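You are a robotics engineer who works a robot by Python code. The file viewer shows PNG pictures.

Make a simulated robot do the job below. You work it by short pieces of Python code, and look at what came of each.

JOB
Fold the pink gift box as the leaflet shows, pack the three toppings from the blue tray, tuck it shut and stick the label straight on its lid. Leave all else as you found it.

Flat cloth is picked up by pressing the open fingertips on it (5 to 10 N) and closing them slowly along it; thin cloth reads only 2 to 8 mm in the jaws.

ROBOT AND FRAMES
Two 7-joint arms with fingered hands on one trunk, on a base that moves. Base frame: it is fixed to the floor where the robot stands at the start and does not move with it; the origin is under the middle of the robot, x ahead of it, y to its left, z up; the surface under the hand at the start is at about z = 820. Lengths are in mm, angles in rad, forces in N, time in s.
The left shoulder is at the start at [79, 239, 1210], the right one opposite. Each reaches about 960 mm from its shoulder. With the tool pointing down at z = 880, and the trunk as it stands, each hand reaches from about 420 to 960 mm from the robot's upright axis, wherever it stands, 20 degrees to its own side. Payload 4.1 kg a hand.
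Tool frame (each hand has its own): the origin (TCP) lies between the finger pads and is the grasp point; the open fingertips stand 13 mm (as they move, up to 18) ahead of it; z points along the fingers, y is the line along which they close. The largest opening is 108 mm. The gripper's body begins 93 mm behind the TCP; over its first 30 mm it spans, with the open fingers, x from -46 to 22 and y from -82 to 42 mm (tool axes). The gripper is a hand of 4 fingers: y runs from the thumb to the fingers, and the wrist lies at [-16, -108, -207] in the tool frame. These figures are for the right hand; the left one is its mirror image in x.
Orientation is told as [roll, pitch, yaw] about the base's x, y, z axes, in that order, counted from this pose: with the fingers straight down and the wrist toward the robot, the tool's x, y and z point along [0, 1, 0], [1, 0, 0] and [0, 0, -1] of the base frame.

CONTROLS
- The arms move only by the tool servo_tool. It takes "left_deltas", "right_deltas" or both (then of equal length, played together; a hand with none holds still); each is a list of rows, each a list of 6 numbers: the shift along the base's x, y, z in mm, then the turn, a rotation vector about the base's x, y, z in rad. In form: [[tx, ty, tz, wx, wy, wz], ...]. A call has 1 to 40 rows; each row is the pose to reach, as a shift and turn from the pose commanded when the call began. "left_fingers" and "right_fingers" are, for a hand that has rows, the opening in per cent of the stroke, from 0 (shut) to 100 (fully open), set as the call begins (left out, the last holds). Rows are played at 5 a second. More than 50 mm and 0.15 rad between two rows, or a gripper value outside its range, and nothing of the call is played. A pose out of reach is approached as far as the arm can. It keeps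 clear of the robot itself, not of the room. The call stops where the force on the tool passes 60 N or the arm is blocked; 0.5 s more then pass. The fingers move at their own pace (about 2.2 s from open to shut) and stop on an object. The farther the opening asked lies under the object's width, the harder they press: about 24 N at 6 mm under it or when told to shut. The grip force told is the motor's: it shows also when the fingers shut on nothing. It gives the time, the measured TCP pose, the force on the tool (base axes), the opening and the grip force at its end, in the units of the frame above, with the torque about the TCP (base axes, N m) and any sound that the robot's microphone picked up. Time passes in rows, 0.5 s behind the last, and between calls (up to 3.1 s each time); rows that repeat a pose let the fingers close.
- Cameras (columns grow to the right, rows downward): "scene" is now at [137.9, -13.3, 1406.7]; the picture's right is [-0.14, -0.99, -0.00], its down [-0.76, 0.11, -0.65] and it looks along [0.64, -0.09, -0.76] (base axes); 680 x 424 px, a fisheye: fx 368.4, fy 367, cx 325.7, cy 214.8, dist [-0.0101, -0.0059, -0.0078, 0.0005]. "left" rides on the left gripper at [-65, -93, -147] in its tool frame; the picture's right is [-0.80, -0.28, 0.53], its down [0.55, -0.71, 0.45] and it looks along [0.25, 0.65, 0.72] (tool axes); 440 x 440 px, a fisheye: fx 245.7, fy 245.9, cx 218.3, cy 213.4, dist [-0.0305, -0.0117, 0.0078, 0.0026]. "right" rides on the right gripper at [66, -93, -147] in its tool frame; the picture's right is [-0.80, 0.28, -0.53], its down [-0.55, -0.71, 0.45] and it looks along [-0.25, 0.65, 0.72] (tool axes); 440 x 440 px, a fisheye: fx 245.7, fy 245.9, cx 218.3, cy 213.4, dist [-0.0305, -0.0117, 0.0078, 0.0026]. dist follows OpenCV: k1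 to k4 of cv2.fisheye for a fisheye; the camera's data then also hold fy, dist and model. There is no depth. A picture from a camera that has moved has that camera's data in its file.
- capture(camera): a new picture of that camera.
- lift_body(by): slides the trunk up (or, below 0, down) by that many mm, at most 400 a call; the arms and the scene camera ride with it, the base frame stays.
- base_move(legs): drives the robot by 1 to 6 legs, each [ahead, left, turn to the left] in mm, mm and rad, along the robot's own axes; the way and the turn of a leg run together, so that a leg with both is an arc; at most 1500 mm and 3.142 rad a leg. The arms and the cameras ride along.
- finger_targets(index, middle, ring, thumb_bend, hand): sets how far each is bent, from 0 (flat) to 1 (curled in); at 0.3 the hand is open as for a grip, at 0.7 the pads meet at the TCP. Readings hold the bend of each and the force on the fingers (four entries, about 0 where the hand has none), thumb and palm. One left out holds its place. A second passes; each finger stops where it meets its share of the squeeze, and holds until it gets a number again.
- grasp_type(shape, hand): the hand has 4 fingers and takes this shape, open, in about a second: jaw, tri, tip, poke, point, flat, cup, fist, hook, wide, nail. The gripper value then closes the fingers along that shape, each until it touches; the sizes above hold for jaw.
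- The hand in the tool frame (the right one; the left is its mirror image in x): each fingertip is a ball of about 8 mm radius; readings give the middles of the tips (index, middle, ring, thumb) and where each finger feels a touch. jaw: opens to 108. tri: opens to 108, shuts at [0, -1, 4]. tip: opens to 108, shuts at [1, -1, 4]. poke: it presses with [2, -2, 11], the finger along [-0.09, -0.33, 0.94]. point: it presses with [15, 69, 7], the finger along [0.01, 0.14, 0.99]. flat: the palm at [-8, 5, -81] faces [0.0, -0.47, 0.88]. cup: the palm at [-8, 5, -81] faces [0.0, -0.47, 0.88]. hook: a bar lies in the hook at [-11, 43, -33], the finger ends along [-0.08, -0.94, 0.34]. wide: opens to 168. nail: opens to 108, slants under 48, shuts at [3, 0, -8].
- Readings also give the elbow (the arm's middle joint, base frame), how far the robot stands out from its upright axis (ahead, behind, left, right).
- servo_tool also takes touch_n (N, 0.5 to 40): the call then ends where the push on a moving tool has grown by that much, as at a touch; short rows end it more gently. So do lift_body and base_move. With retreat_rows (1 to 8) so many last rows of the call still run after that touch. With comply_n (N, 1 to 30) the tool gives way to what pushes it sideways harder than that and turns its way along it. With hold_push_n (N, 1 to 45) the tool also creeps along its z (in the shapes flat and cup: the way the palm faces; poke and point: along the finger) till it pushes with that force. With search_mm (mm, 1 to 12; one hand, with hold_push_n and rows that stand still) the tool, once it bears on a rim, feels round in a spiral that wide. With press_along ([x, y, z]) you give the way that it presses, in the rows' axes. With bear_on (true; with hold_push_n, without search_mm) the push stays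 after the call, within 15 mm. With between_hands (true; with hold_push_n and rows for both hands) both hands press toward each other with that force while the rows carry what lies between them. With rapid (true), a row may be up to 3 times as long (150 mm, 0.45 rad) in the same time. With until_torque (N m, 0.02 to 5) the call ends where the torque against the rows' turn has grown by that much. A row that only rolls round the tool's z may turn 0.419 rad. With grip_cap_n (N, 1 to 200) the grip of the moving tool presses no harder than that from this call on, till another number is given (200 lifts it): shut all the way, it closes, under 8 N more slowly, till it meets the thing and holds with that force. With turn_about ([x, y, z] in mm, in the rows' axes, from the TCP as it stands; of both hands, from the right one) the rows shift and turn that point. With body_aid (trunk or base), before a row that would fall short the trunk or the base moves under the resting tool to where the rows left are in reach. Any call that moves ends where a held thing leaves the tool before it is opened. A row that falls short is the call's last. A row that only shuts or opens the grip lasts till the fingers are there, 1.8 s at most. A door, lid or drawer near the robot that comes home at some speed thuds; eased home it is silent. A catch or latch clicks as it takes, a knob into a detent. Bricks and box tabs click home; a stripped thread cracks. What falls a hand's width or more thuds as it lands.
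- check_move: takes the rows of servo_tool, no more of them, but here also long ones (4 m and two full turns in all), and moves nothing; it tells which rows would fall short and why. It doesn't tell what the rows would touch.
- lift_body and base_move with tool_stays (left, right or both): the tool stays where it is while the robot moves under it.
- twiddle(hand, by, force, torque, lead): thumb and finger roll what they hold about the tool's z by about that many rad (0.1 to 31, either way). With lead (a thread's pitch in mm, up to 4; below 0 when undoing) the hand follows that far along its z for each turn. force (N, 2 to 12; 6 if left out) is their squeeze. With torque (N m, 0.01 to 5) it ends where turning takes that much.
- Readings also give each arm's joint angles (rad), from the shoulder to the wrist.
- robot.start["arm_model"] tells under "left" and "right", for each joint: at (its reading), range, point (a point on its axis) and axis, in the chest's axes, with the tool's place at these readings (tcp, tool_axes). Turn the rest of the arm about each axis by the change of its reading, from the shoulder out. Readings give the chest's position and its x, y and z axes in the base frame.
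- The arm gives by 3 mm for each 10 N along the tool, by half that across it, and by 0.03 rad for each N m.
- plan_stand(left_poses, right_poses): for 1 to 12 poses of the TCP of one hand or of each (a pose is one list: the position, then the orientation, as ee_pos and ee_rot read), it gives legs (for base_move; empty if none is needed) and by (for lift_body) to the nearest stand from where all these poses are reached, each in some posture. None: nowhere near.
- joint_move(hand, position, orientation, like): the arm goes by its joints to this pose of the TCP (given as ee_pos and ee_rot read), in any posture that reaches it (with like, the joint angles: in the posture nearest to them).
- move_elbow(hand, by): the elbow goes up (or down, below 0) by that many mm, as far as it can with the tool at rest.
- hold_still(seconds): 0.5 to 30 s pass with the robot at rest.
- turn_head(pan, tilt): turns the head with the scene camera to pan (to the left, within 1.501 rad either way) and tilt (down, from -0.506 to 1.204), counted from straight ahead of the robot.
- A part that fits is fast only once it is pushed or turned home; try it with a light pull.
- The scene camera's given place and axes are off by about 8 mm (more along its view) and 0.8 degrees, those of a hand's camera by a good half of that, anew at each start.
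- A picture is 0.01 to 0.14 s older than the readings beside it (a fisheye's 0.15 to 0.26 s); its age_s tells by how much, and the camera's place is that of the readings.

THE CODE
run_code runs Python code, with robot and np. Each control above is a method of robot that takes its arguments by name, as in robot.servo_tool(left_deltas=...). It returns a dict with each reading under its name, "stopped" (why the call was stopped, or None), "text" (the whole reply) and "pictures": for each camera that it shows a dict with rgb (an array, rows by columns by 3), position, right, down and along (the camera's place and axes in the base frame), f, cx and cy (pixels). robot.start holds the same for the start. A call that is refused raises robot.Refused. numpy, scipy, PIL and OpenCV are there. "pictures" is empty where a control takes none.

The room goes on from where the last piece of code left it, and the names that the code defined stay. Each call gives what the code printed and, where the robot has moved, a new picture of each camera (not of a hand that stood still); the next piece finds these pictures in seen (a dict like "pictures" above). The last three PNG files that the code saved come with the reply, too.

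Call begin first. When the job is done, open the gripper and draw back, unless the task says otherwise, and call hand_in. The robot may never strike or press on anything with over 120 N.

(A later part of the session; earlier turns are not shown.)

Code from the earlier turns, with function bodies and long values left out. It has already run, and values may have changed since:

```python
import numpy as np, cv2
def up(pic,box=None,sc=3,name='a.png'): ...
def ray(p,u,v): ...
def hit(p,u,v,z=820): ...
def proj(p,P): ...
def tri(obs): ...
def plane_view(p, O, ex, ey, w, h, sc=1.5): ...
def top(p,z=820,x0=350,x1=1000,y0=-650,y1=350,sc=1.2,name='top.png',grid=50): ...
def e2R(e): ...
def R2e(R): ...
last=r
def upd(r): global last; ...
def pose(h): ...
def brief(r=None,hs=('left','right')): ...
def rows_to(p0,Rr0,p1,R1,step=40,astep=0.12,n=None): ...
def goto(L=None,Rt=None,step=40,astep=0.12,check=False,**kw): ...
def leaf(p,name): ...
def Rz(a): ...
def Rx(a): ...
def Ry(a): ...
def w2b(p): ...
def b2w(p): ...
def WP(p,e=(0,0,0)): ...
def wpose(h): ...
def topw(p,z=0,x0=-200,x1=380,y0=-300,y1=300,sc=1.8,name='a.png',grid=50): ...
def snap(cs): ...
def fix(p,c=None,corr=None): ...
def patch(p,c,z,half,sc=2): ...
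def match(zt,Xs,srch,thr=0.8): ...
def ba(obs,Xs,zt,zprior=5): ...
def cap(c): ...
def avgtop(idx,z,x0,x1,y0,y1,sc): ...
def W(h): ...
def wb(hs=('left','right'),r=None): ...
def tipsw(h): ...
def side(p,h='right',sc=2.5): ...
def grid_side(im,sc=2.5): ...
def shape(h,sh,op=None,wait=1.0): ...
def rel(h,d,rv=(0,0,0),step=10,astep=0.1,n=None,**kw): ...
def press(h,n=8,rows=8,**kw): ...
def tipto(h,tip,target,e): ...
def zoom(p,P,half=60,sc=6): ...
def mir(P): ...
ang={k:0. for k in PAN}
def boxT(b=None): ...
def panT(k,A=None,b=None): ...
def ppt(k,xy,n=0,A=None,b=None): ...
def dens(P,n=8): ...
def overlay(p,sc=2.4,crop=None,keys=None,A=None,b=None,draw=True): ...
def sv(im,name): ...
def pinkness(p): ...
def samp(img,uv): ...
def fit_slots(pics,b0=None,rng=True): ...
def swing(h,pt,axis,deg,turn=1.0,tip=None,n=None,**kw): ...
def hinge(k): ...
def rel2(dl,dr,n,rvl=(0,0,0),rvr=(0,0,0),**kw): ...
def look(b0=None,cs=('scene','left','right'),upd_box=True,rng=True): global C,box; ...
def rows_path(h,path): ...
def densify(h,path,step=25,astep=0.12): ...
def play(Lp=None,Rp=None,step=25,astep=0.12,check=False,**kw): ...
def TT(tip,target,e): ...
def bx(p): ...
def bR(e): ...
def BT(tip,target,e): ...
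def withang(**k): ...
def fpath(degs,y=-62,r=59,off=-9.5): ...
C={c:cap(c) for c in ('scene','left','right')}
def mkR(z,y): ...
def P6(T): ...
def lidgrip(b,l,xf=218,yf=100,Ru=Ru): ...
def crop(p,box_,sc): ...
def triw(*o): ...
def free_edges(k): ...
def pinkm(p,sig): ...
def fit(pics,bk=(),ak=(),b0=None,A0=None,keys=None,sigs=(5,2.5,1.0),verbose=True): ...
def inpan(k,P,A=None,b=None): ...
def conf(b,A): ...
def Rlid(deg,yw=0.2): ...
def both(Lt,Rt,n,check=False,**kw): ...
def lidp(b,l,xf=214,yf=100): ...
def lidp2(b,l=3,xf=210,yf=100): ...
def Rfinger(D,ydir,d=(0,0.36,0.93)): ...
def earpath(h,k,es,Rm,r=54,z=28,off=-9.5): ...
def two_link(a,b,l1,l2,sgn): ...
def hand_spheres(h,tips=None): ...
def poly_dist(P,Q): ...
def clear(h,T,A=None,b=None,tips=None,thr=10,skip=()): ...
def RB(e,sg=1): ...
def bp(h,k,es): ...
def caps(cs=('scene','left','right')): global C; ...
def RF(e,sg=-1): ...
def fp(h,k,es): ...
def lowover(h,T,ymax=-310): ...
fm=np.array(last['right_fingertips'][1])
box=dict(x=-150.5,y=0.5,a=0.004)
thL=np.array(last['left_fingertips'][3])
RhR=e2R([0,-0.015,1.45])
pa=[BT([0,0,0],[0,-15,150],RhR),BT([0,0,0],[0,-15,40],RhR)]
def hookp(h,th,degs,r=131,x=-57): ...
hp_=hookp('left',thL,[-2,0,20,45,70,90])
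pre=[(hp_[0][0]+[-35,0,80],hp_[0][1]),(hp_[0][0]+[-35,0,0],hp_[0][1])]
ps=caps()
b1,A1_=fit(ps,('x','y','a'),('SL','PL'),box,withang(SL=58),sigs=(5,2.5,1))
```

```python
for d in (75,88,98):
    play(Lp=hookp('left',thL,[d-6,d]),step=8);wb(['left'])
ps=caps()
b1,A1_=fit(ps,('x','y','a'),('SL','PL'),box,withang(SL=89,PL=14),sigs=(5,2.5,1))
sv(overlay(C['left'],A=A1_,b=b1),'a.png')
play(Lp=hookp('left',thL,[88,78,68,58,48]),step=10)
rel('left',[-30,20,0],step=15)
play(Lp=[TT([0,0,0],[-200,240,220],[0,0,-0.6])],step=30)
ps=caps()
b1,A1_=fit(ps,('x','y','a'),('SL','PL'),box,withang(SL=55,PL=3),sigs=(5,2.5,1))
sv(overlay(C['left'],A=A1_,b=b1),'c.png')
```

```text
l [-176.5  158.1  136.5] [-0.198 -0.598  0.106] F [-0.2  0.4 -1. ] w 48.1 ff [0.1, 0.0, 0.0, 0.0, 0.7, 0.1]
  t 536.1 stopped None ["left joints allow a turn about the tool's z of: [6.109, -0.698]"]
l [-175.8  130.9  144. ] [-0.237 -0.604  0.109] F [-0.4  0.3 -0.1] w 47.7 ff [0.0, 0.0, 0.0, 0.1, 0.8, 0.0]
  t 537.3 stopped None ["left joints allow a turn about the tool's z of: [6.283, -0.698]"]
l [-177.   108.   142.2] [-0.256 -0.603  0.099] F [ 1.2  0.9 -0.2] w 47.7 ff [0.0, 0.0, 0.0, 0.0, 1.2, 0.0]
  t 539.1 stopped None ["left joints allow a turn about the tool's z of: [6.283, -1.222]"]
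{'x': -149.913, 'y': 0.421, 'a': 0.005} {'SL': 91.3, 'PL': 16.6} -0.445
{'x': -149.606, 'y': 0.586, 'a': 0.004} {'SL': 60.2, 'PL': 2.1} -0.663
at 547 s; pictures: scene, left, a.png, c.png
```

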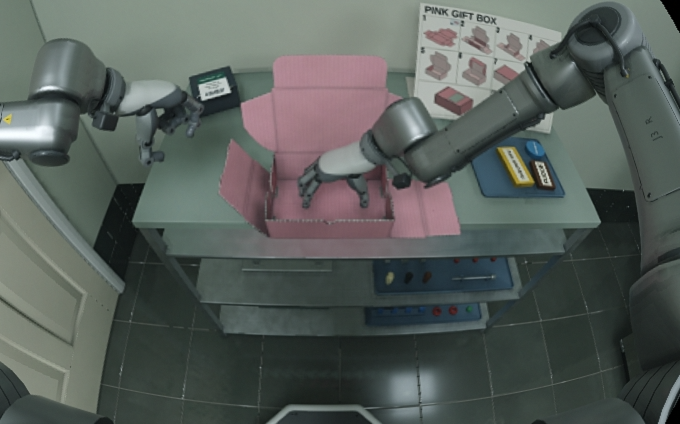

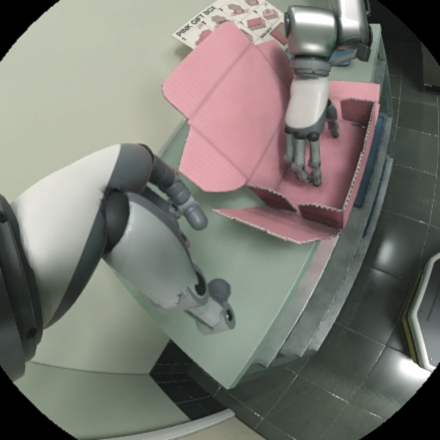

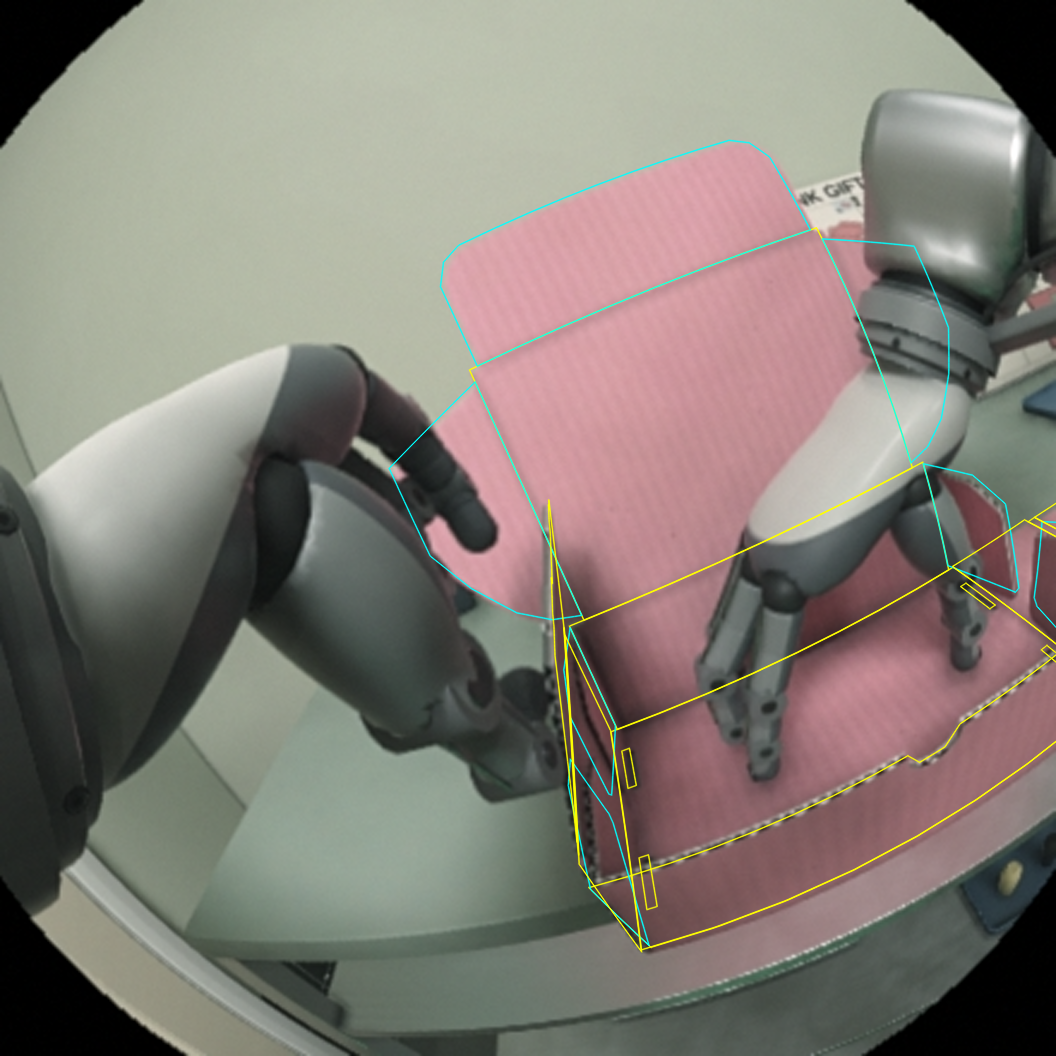

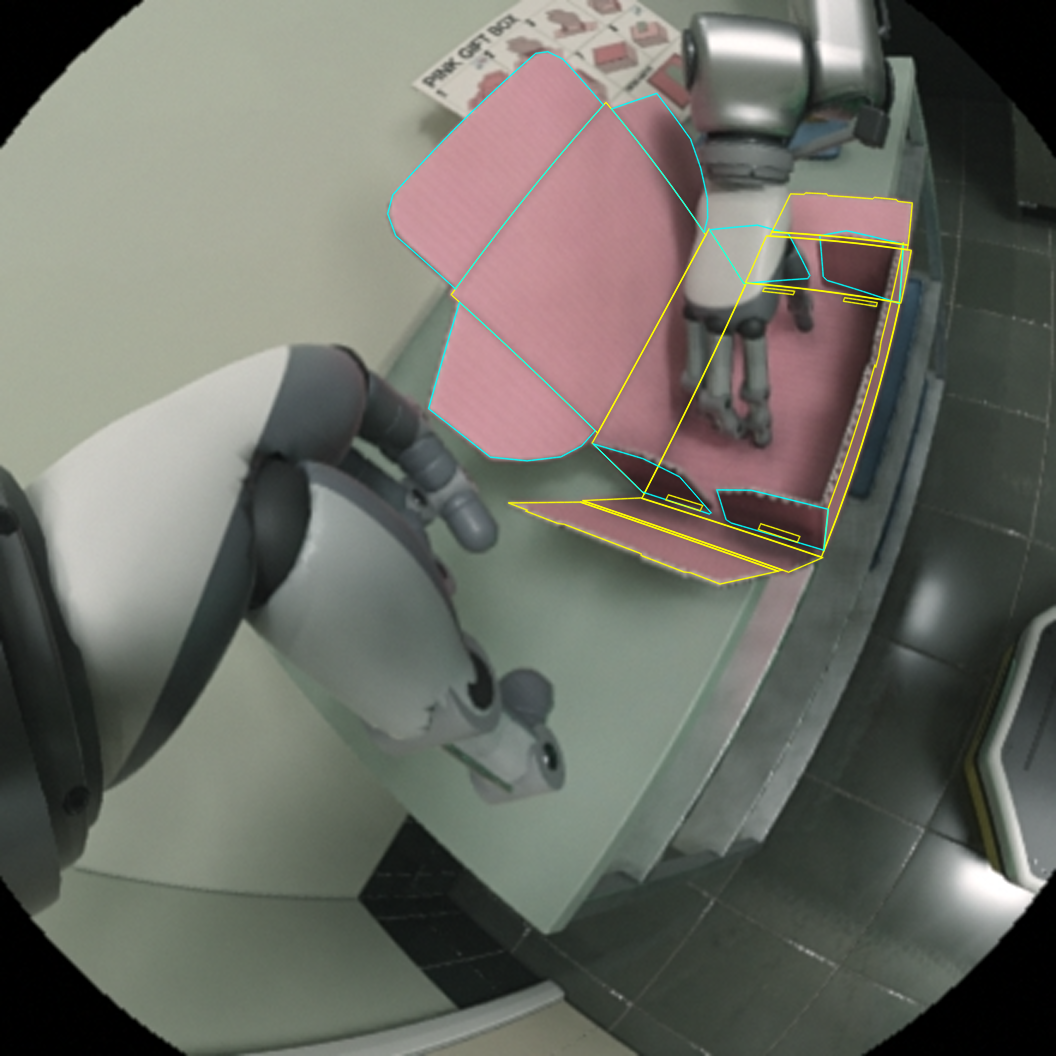

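```python
ang.update(SL=60,PL=1,IL=1)
rel('right',[-8,0,130],step=25)
play(Rp=[TT([0,0,0],[-210,-240,170],[0,0,0.5])],step=30)
upd(robot.grasp_type(shape='jaw',hand='left'));upd(robot.grasp_type(shape='nail',hand='right'))
upd(robot.servo_tool(left_deltas=[[0]*6]*10,left_fingers=90,right_deltas=[[0]*6]*10,right_fingers=44))
thR=np.array(last['right_fingertips'][3]);print(last['right_fingertips'])
RhL=e2R([0,-0.015,-1.45])
pa=[BT([0,0,0],[-10,15,200],RhL),BT([0,0,0],[0,15,40],RhL)]
t1=play(Lp=pa,check=True);print(t1,[clear('left',T) for T in densify('left',pa,60,0.3)])
hp_=hookp('right',thR,[-2,0,20,45,70,98]); pre=[(hp_[0][0]+[-35,0,80],hp_[0][1]),(hp_[0][0]+[-35,0,0],hp_[0][1])]
t2=play(Rp=pre+hp_,check=True,step=45);print(t2)
if 'every row' in t1 and 'every row' in t2:
    play(Lp=pa,step=30); rel('left',[0,0,-22],step=6); press('left',18,rows=10);wb(['left'])
    ps=caps(); b1,A1_=fit(ps,('x','y','a'),('B',),box,sigs=(2.5,1))
```

```text
[[-0.2, 30.6, -7.5], [-10.6, -4.6, -51.0], [-27.0, -6.2, -60.3], [-1.4, -31.7, -8.7]]
every row is in reach [{}, {}, {}, {}, {}, {}, {}]
every row is in reach
l [-149.6   14.3   15.8] [ 0.004 -0.01  -1.445] F [-1.5  0.6 16.7] w 98.5 ff [3.7, 3.2, 0.0, 0.0, 10.8, 0.0]
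  t 564.7 stopped None ["left joints allow a turn about the tool's z of: [0.0, 0.0]"]
{'x': -155.496, 'y': -11.569, 'a': -0.006} {'B': 80.9} -0.695
at 565 s; pictures: scene, right, left
```

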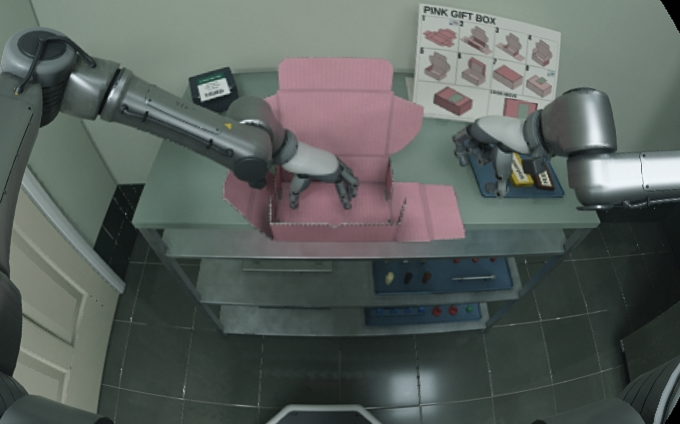

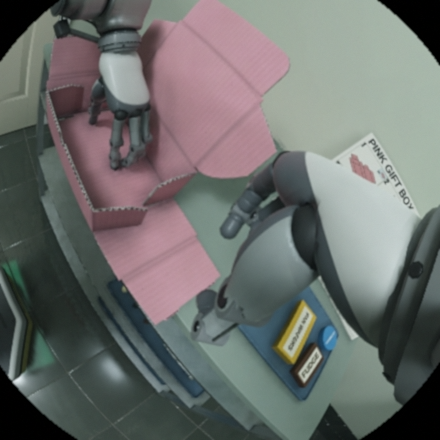

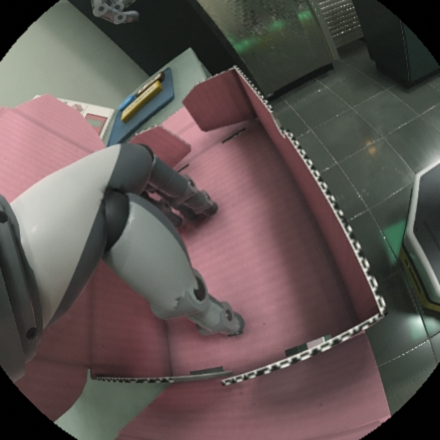

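```python
b1,A1_=fit(ps,('x','y','a'),('B','F','SL'),b1,sigs=(2.5,1));print([fit_slots([p],b1,False) for p in ps],last['left_joint angles'])
sv(overlay(C['right'],A=A1_,b=b1),'a.png');sv(overlay(C['left'],A=A1_,b=b1),'b.png');sv(overlay(C['scene'],3,(160,30,500,260),A=A1_,b=b1),'c.png')
```

```text
{'x': -155.473, 'y': -11.74, 'a': -0.007} {'B': 80.8, 'F': 84.6, 'SL': 59.1} -0.71
[({'x': np.float64(-154.9), 'y': np.float64(-10.9), 'a': np.float64(0.0009)}, np.float64(-0.077)), ({'x': np.float64(-153.0), 'y': np.float64(-9.7), 'a': np.float64(0.0043)}, np.float64(-0.178)), ({'x': np.float64(-162.1), 'y': np.float64(-13.6), 'a': np.float64(0.0492)}, np.float64(-0.055))] [1.562, 0.688, -1.995, 1.817, 1.517, -0.202, -0.033]
at 565 s; pictures: a.png, b.png, c.png
```

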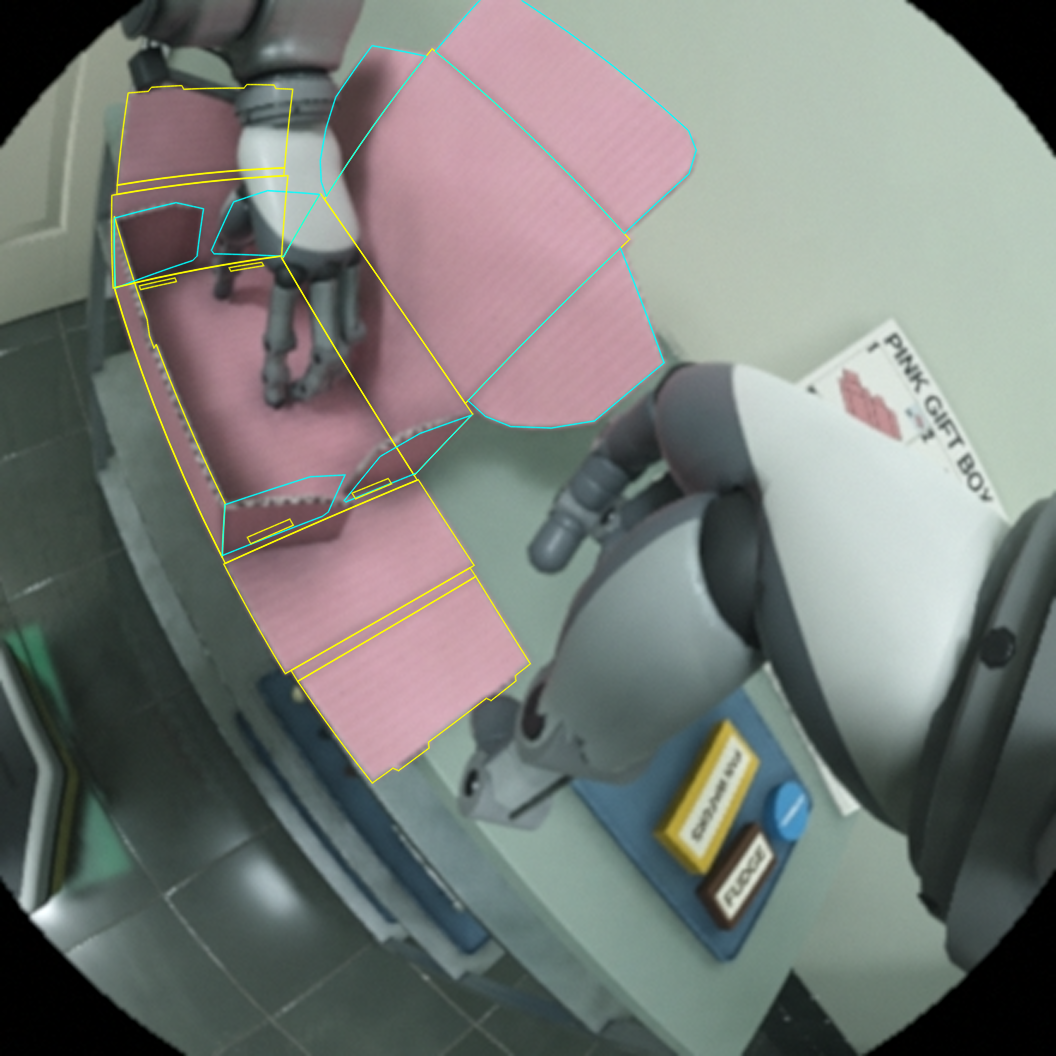

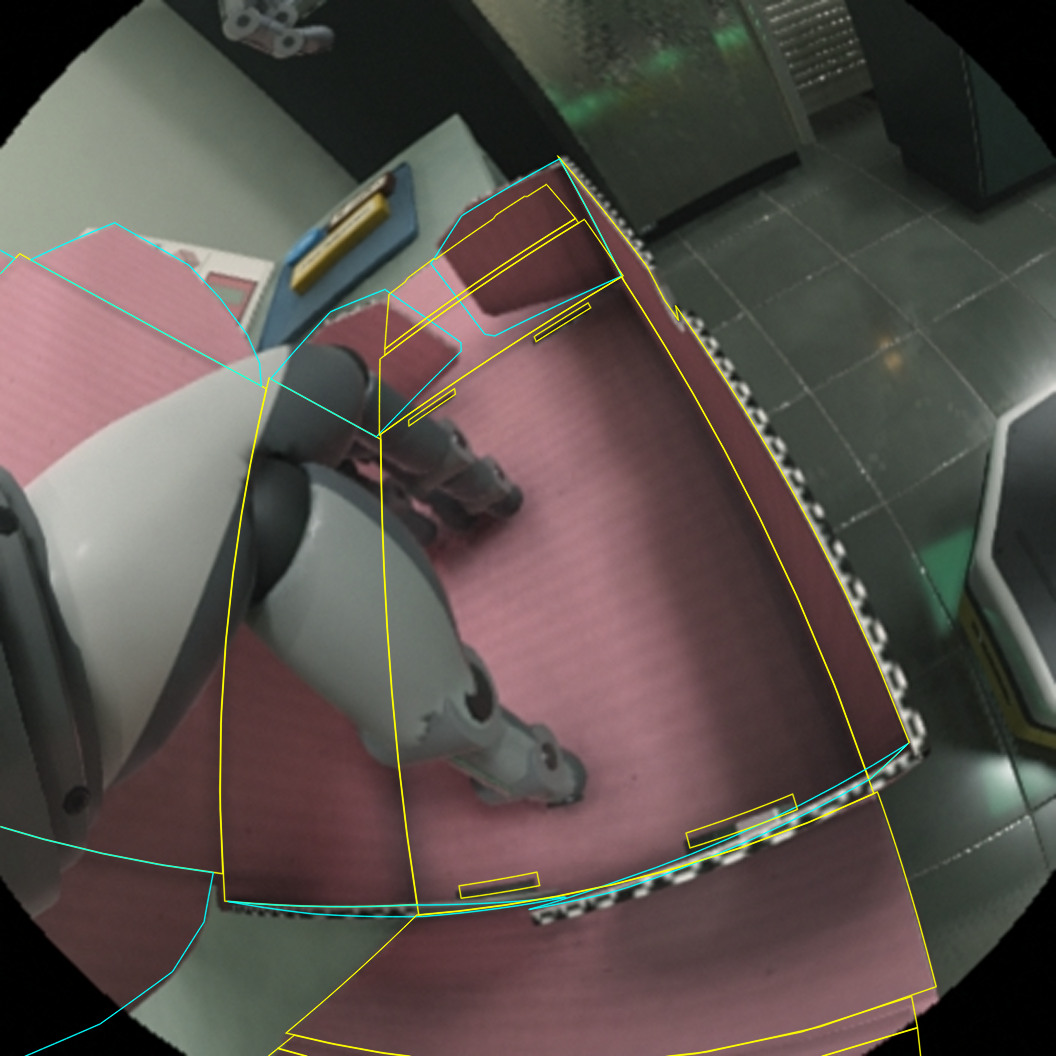

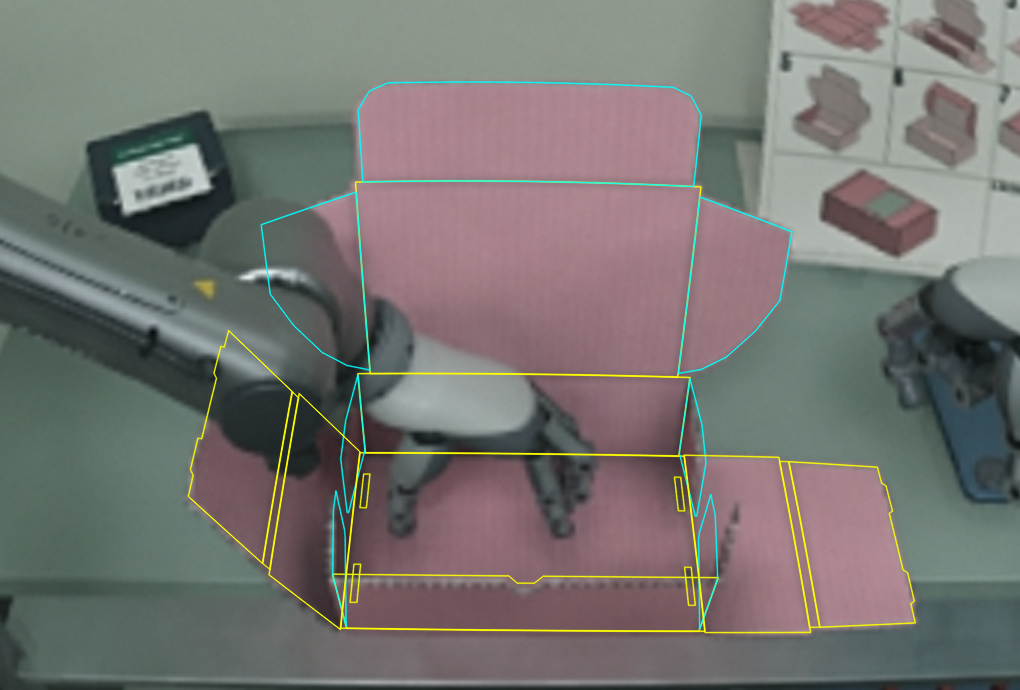

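```python
box=dict(x=-154.7,y=-10.8,a=-0.003); ang.update(F=82,B=80.8,eFR=70)
shape('right','point',wait=2)
pa=fp('right','eFR',[50,70,90,110,125]); pre=[(pa[0][0]+[-5,-25,90],pa[0][1]),pa[0]]
t=play(Rp=pre+pa,check=True,step=45,astep=0.15);print(t,[clear('right',T) for T in densify('right',pre,50,0.3)], tipsw('left'))
if 'every row' in t:
    play(Rp=pre,step=25)
    for e in (90,110,125):
        play(Rp=fp('right','eFR',[e-15,e-7,e]),step=6);wb(['right'])
    upd(robot.hold_still(seconds=0.7))
    play(Rp=fp('right','eFR',[115,100,85,70]),step=10)
    rel('right',[0,-45,70],step=20)
    ang['eFR']=86
    play(Rp=[TT([0,0,0],[-230,-260,130],[0,-0.3,0.2])],step=30)
    shape('right','nail',44)
    ps=caps(); b1,A1_=fit(ps,('x','y','a'),('B',),box,sigs=(2.5,1))
    sv(overlay(C['left'],A=A1_,b=b1),'b.png')
```

```text
every row is in reach [{}, {}, {}, {}, {}] [[-150.48130208  -37.24158672   10.1907452 ]
 [-133.21248048  -39.1312863    13.19854103]
 [-115.41704622  -38.83279794   16.47930684]
 [-149.84721582   67.61981354   12.27752982]]
r [-234.  -172.3   32.7] [0.654 0.076 0.444] F [ 0.3  0.2 -0.7] w 0.1 ff [0.2, 0.0, 0.1, 0.1, 0.1, 0.1]
  t 574.4 stopped None ["right joints allow a turn about the tool's z of: [3.142, -5.76]"]
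r [-231.9 -158.1   30. ] [0.648 0.07  0.52 ] F [ 0.3 -0.2 -0.9] w 103.6 ff [0.4, 0.1, 0.0, 0.0, 0.1, 0.1]
  t 575.7 stopped None ["right joints allow a turn about the tool's z of: [3.316, -5.76]"]
r [-235.4 -146.4   32.3] [0.658 0.064 0.57 ] F [ 0.9 -0.2 -0.1] w 0.0 ff [0.6, 0.0, 0.1, 0.0, 0.1, 0.1]
  t 576.8 stopped None ["right joints allow a turn about the tool's z of: [3.316, -5.76]"]
{'x': -153.805, 'y': -9.275, 'a': -0.016} {'B': 81.2} -0.581
at 588 s; pictures: scene, right, b.png
```

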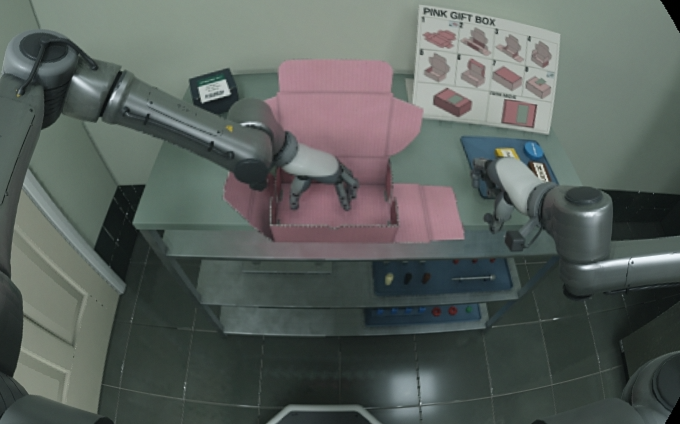

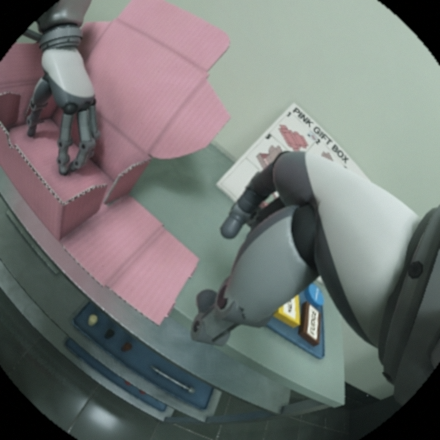

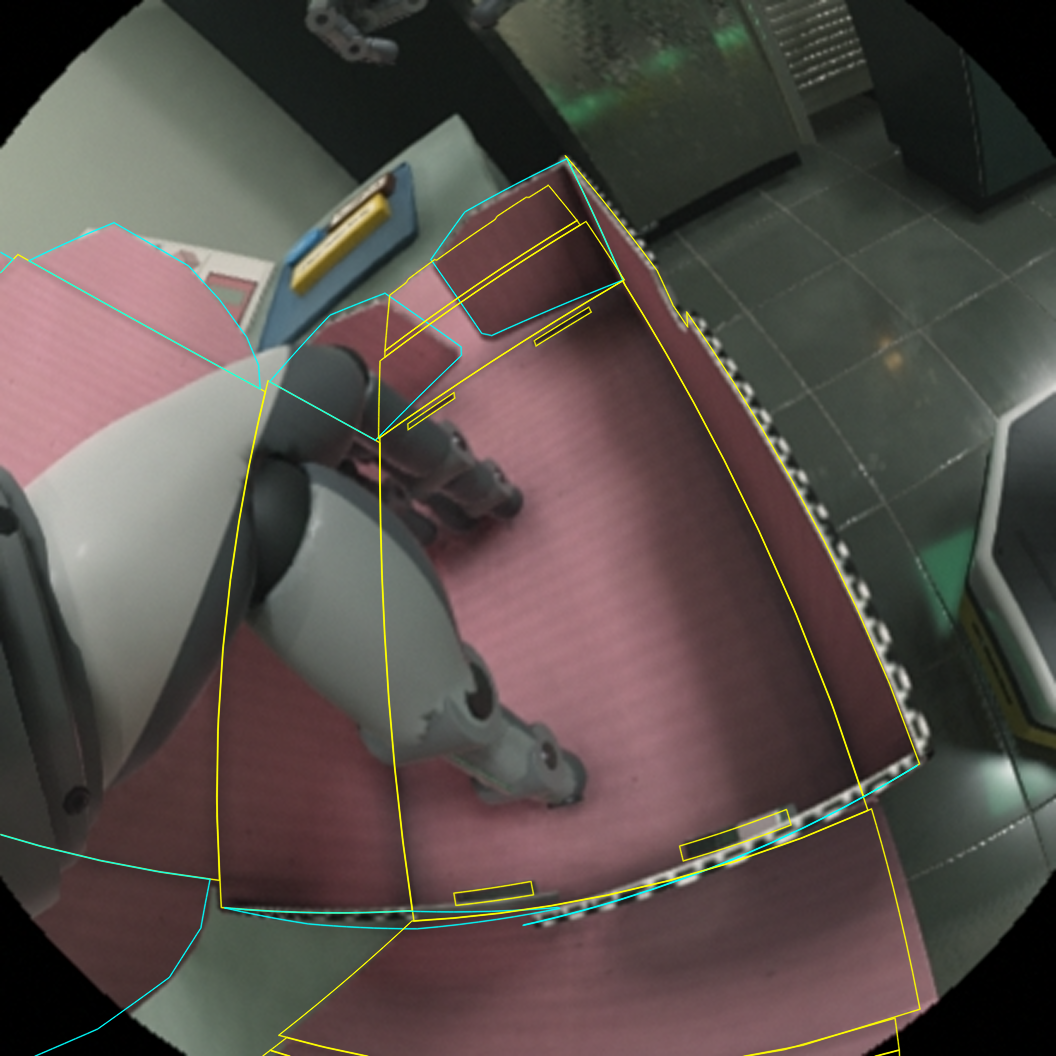

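```python
box=dict(x=-154.5,y=-10.5,a=-0.005); thR=np.array(last['right_fingertips'][3]);print(thR)
hp_=hookp('right',thR,[-2,0,20,45,70,98]); pre=[(hp_[0][0]+[-35,0,80],hp_[0][1]),(hp_[0][0]+[-35,0,0],hp_[0][1])]
t2=play(Rp=pre+hp_,check=True,step=45);print(t2)
play(Rp=pre,step=30); play(Rp=hp_[:1],step=6,touch_n=5);wb(['right'])
for d in (8,20,40,60,75,88,98):
    play(Rp=hookp('right',thR,[d-8,d] if d>8 else [d]),step=8);print(d,last['right_finger forces'],last['stopped'])
ps=caps()
b1,A1_=fit(ps,('x','y','a'),('SR','PR'),box,withang(SR=89,PR=14),sigs=(5,2.5,1))
sv(overlay(C['left'],A=A1_,b=b1),'a.png')
play(Rp=hookp('right',thR,[88,78,68,58,48]),step=10)
rel('right',[-30,-20,0],step=15)
play(Rp=[TT([0,0,0],[-230,-250,200],[0,0,0.5])],step=30)
ps=caps()
b1,A1_=fit(ps,('x','y','a'),('SR','PR'),box,withang(SR=58,PR=3),sigs=(5,2.5,1))
sv(overlay(C['right'],A=A1_,b=b1),'c.png')
```

```text
[ -2.3 -32.2  -9.4]
every row is in reach
r [-180.2 -259.4   -1.1] [ 0.002 -0.606 -0.108] F [-0.2 -0.   1.3] w 47.6 ff [0.0, 0.0, 0.1, 0.0, 0.1, 0.0]
  t 592.8 stopped None ["right joints allow a turn about the tool's z of: [2.269, -5.934]"]
8 [0.0, 0.1, 0.0, 0.0, 0.5, 0.1] None
20 [0.0, 0.0, 0.1, 0.0, 0.9, 0.0] None
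40 [0.0, 0.1, 0.1, 0.0, 1.0, 0.1] None
60 [0.1, 0.0, 0.1, 0.0, 0.9, 0.0] None
75 [0.0, 0.0, 0.0, 0.0, 0.7, 0.0] None
88 [0.0, 0.0, 0.0, 0.0, 0.6, 0.0] None
98 [0.1, 0.1, 0.0, 0.1, 1.2, 0.0] None
{'x': -154.079, 'y': -8.72, 'a': -0.013} {'SR': 91.1, 'PR': 12.1} -0.438
{'x': -156.225, 'y': -11.843, 'a': -0.006} {'SR': 59.8, 'PR': 1.5} -0.714
at 612 s; pictures: scene, right, a.png, c.png
```

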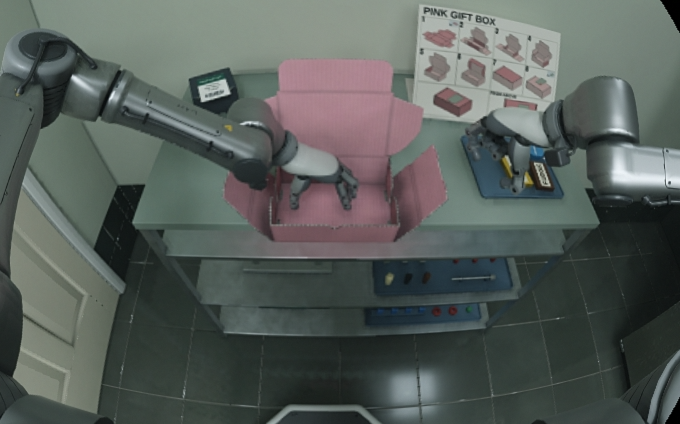

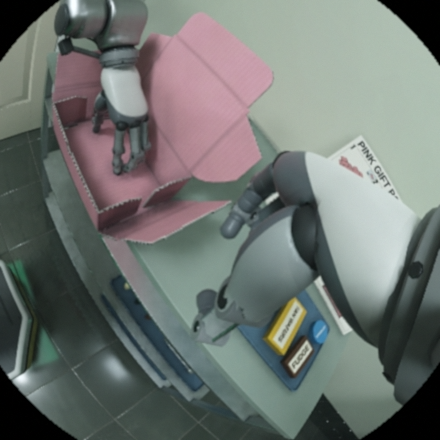

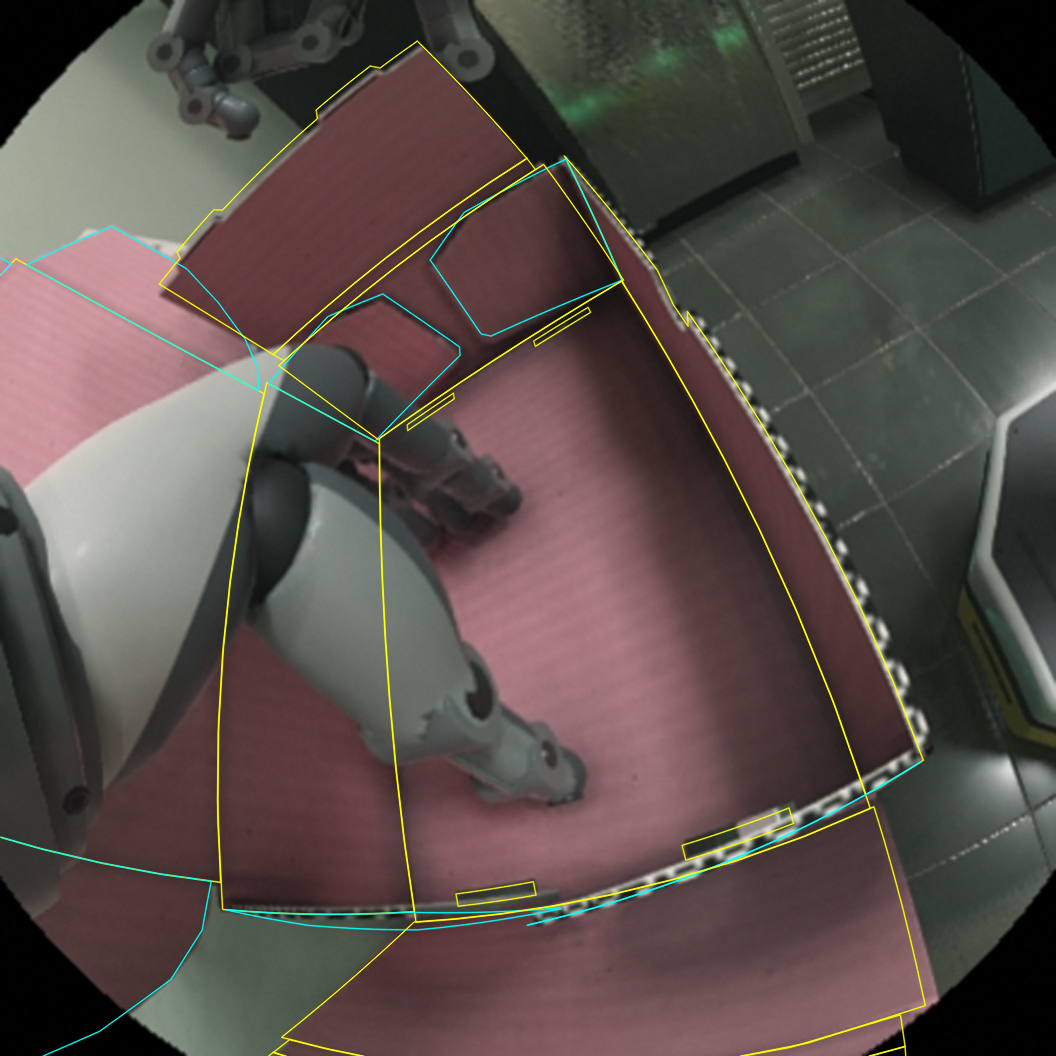

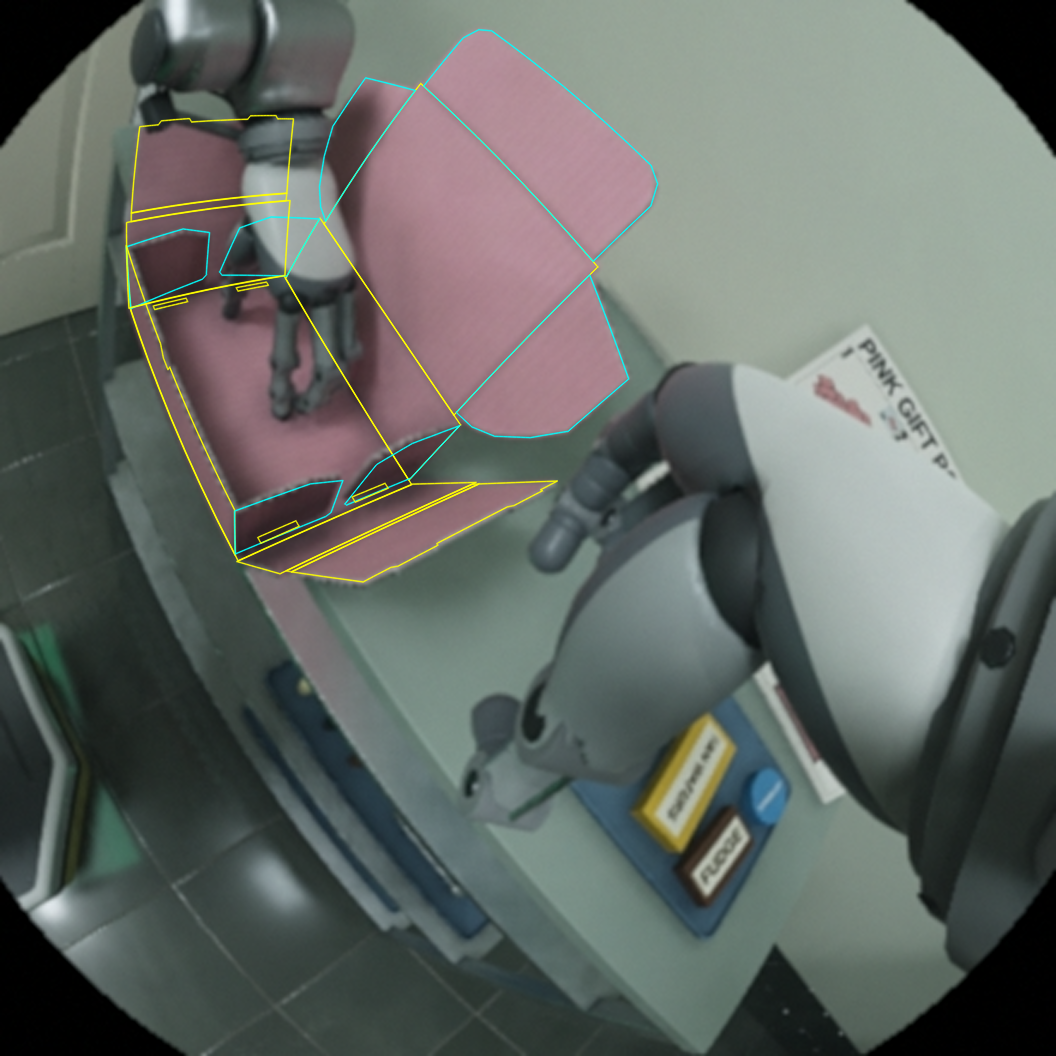

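```python
ang.update(SR=60,PR=1,IR=1,F=82,B=81); box=dict(x=-155.3,y=-11,a=-0.005)
pa=[BT([0,0,0],[-3,22,30],[0,0,-1.45]),BT([0,0,0],[-5,10,32],[0,0,-0.8]),BT([0,0,0],[-2,-8,32],[0,0,-0.3])]
print(play(Lp=pa,check=True))
for T in densify('left',pa,20,0.3): print(clear('left',T,thr=8))
print(tipsw('left'),last['left_fingertips'])
```

```text
every row is in reach
{}
{}
{}
{}
{}
{}
[[-150.8455419   -38.55238055   10.78585585]
 [-132.27773772  -38.86031756   12.80373168]
 [-115.77822506  -38.80297528   16.40550816]
 [-149.98283983   67.05899831   11.30777581]] [[-7.7, 52.4, 5.8], [10.7, 55.0, 3.9], [27.1, 57.0, 0.4], [6.1, -52.3, 4.3]]
at 612 s; pictures: scene
```

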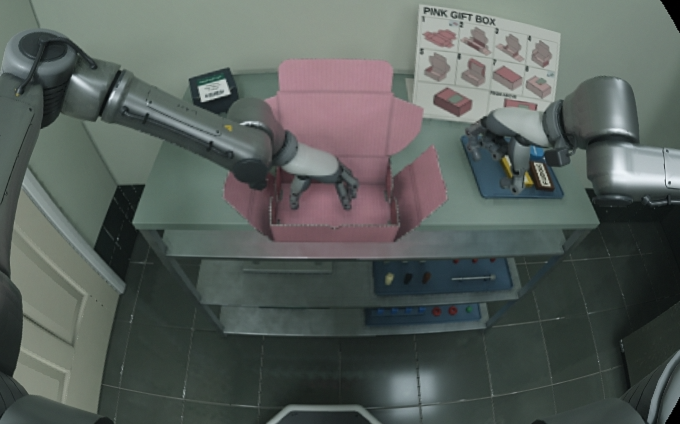

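```python
play(Lp=pa,step=10,astep=0.08);wb(['left']);print(last['left_joint angles'])
rel('left',[76,4,0],step=6);wb(['left'])
rel('left',[-12,0,0],step=6)
shape('right','jaw',75)
ps=caps()
b1,A1_=fit(ps,('x','y','a'),('B','SR','SL'),dict(x=-90,y=-10,a=0),sigs=(5,2.5,1))
sv(overlay(C['right'],A=A1_,b=b1),'c.png');print(last['right_fingertips'])
```

```text
l [-156.5   11.    22.2] [-0.002 -0.002 -1.429] F [ 1.2 -0.   1. ] w 100.7 ff [0.0, 0.0, 0.0, 0.0, 0.0, 0.0]
  t 613.1 stopped stopped in row 4 (left hand): the held thing left the tool; the commanded pose is now the measured one ["left joints allow a turn about the tool's z of: [0.0, 0.0]", 'stopped in row 4 (left hand): the held thing left the tool; the commanded pose is now the measured one']
[1.543, 0.709, -1.967, 1.855, 1.37, -0.243, 0.112]
l [-80.3  15.6  21.2] [-0.004 -0.002 -1.432] F [ 0.3 -0.8  0.2] w 100.7 ff [0.1, 0.1, 0.3, 0.1, 0.1, 0.1]
  t 616.9 stopped None ["left joints allow a turn about the tool's z of: [1.396, 0.0]"]
{'x': -118.248, 'y': -19.18, 'a': 0.153} {'B': 80.8, 'SR': 57.6, 'SL': 58.2} -0.72
[[7.7, 48.1, 4.0], [-9.9, 48.5, 4.1], [-26.7, 48.4, 0.1], [-5.0, -48.5, 3.4]]
at 624 s; pictures: scene, right, left, c.png
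```

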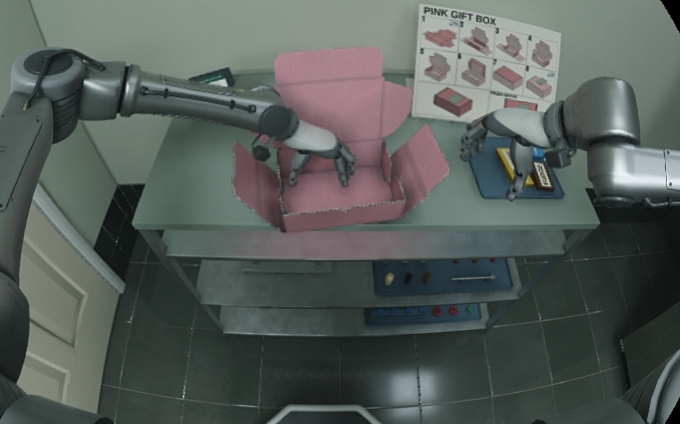

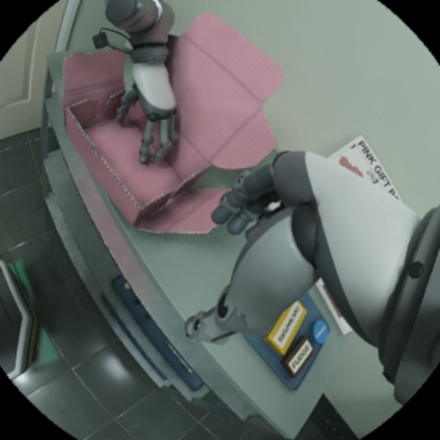

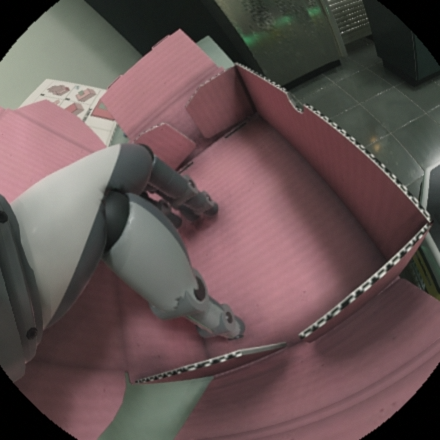

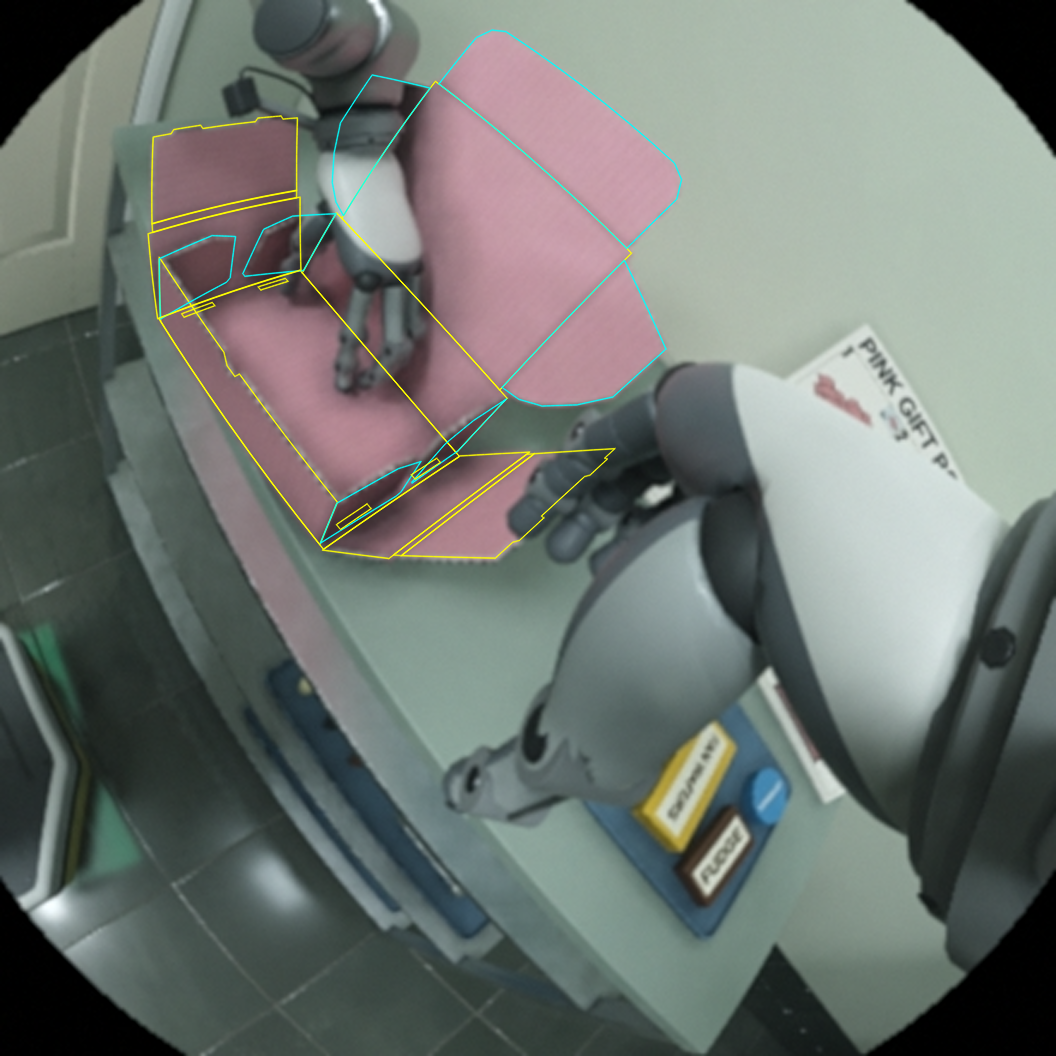

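```python
class Stop(Exception): pass
def go(Lp=None,Rp=None,step=25,astep=0.12,ok_touch=False,**kw):
    """like play, but resumes after a false 'held thing left' stop, and raises on any other stop"""
    D={}
    if Lp is not None: D['left']=densify('left',Lp,step,astep)
    if Rp is not None: D['right']=densify('right',Rp,step,astep)
    n=max(len(v) for v in D.values())
    for h in D: D[h]=D[h]+[D[h][-1]]*(n-len(D[h]))
    i=0;tries=0
    import re
    while i<n:
        j=min(n,i+34)
        a={h+'_deltas':rows_path(h,densify(h,D[h][i:j],50,0.15)) for h in D}
        m=max(len(v) for v in a.values())
        for k in a: a[k]=a[k]+[a[k][-1]]*(m-len(a[k]))
        upd(robot.servo_tool(**a,**kw))
        st=last['stopped']
        if st and 'held thing left' in st and tries<4:
            tries+=1; row=int(re.search(r'row (\d+)',st).group(1)); i=min(i+max(row-2,0),n-1); print('  (resumed after row',row,')'); continue
        if st:
            if ok_touch: return last
            wb(); raise Stop(st)
        i=j
    for h in D:
        e=np.linalg.norm(wpose(h)[0]-D[h][-1][0])
        if e>8: wb(); raise Stop(f'{h} off by {e:.1f}')
    return last
def up_(h,d,step=20,**kw):
    p,Rm=wpose(h); T=[(p+np.array(d,float),Rm)]
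    return go(**{('Lp' if h=='left' else 'Rp'):T},step=step,**kw)
box={k:b1[k] for k in 'xya'}; ang.update(SL=58,SR=58)
pa=[BT([0,0,0],[5,25,32],[0,0,-1.5]),BT([0,0,0],[-3,25,32],[0,0,-0.9]),BT([0,0,0],[-2,30,32],[0,0,-0.4])]
print(play(Lp=pa,check=True))
for T in densify('left',pa,20,0.3): print(clear('left',T,thr=6))
```

```text
every row is in reach
{}
{}
{}
{}
{}
{}
at 624 s; pictures: scene
```

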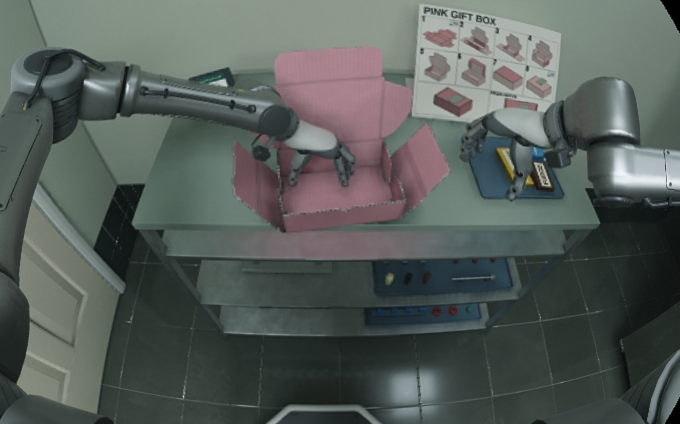

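```python
go(Lp=pa,step=10,astep=0.08);wb(['left']);print(last['left_joint angles'])
up_('left',[48,6,0],step=6);wb(['left'])
up_('left',[-12,0,0],step=6)
ps=caps()
b1,A1_=fit(ps,('x','y','a'),('B','SR','SL'),dict(x=-85,y=-10,a=0.02),sigs=(5,2.5,1))
sv(overlay(C['right'],A=A1_,b=b1),'c.png')
```

```text
l [-125.7   10.3   31.5] [-0.    -0.002 -0.248] F [ 0.4  0.6 -0.1] w 100.7 ff [0.1, 0.0, 0.0, 0.0, 0.0, 0.0]
  t 627.7 stopped None ["left joints allow a turn about the tool's z of: [1.047, -1.745]"]
[1.148, 0.632, -1.529, 1.927, 0.485, -1.223, 1.538]
l [-78.6  15.   31.7] [ 0.    -0.001 -0.25 ] F [-0.1 -0.6  0.8] w 100.7 ff [0.0, 0.2, 0.0, 0.0, 0.1, 0.0]
  t 630.0 stopped None ["left joints allow a turn about the tool's z of: [0.873, -2.094]"]
{'x': -83.992, 'y': -4.655, 'a': 0.011} {'B': 79.2, 'SR': 57.2, 'SL': 57.6} -0.684
at 631 s; pictures: scene, left, c.png
```

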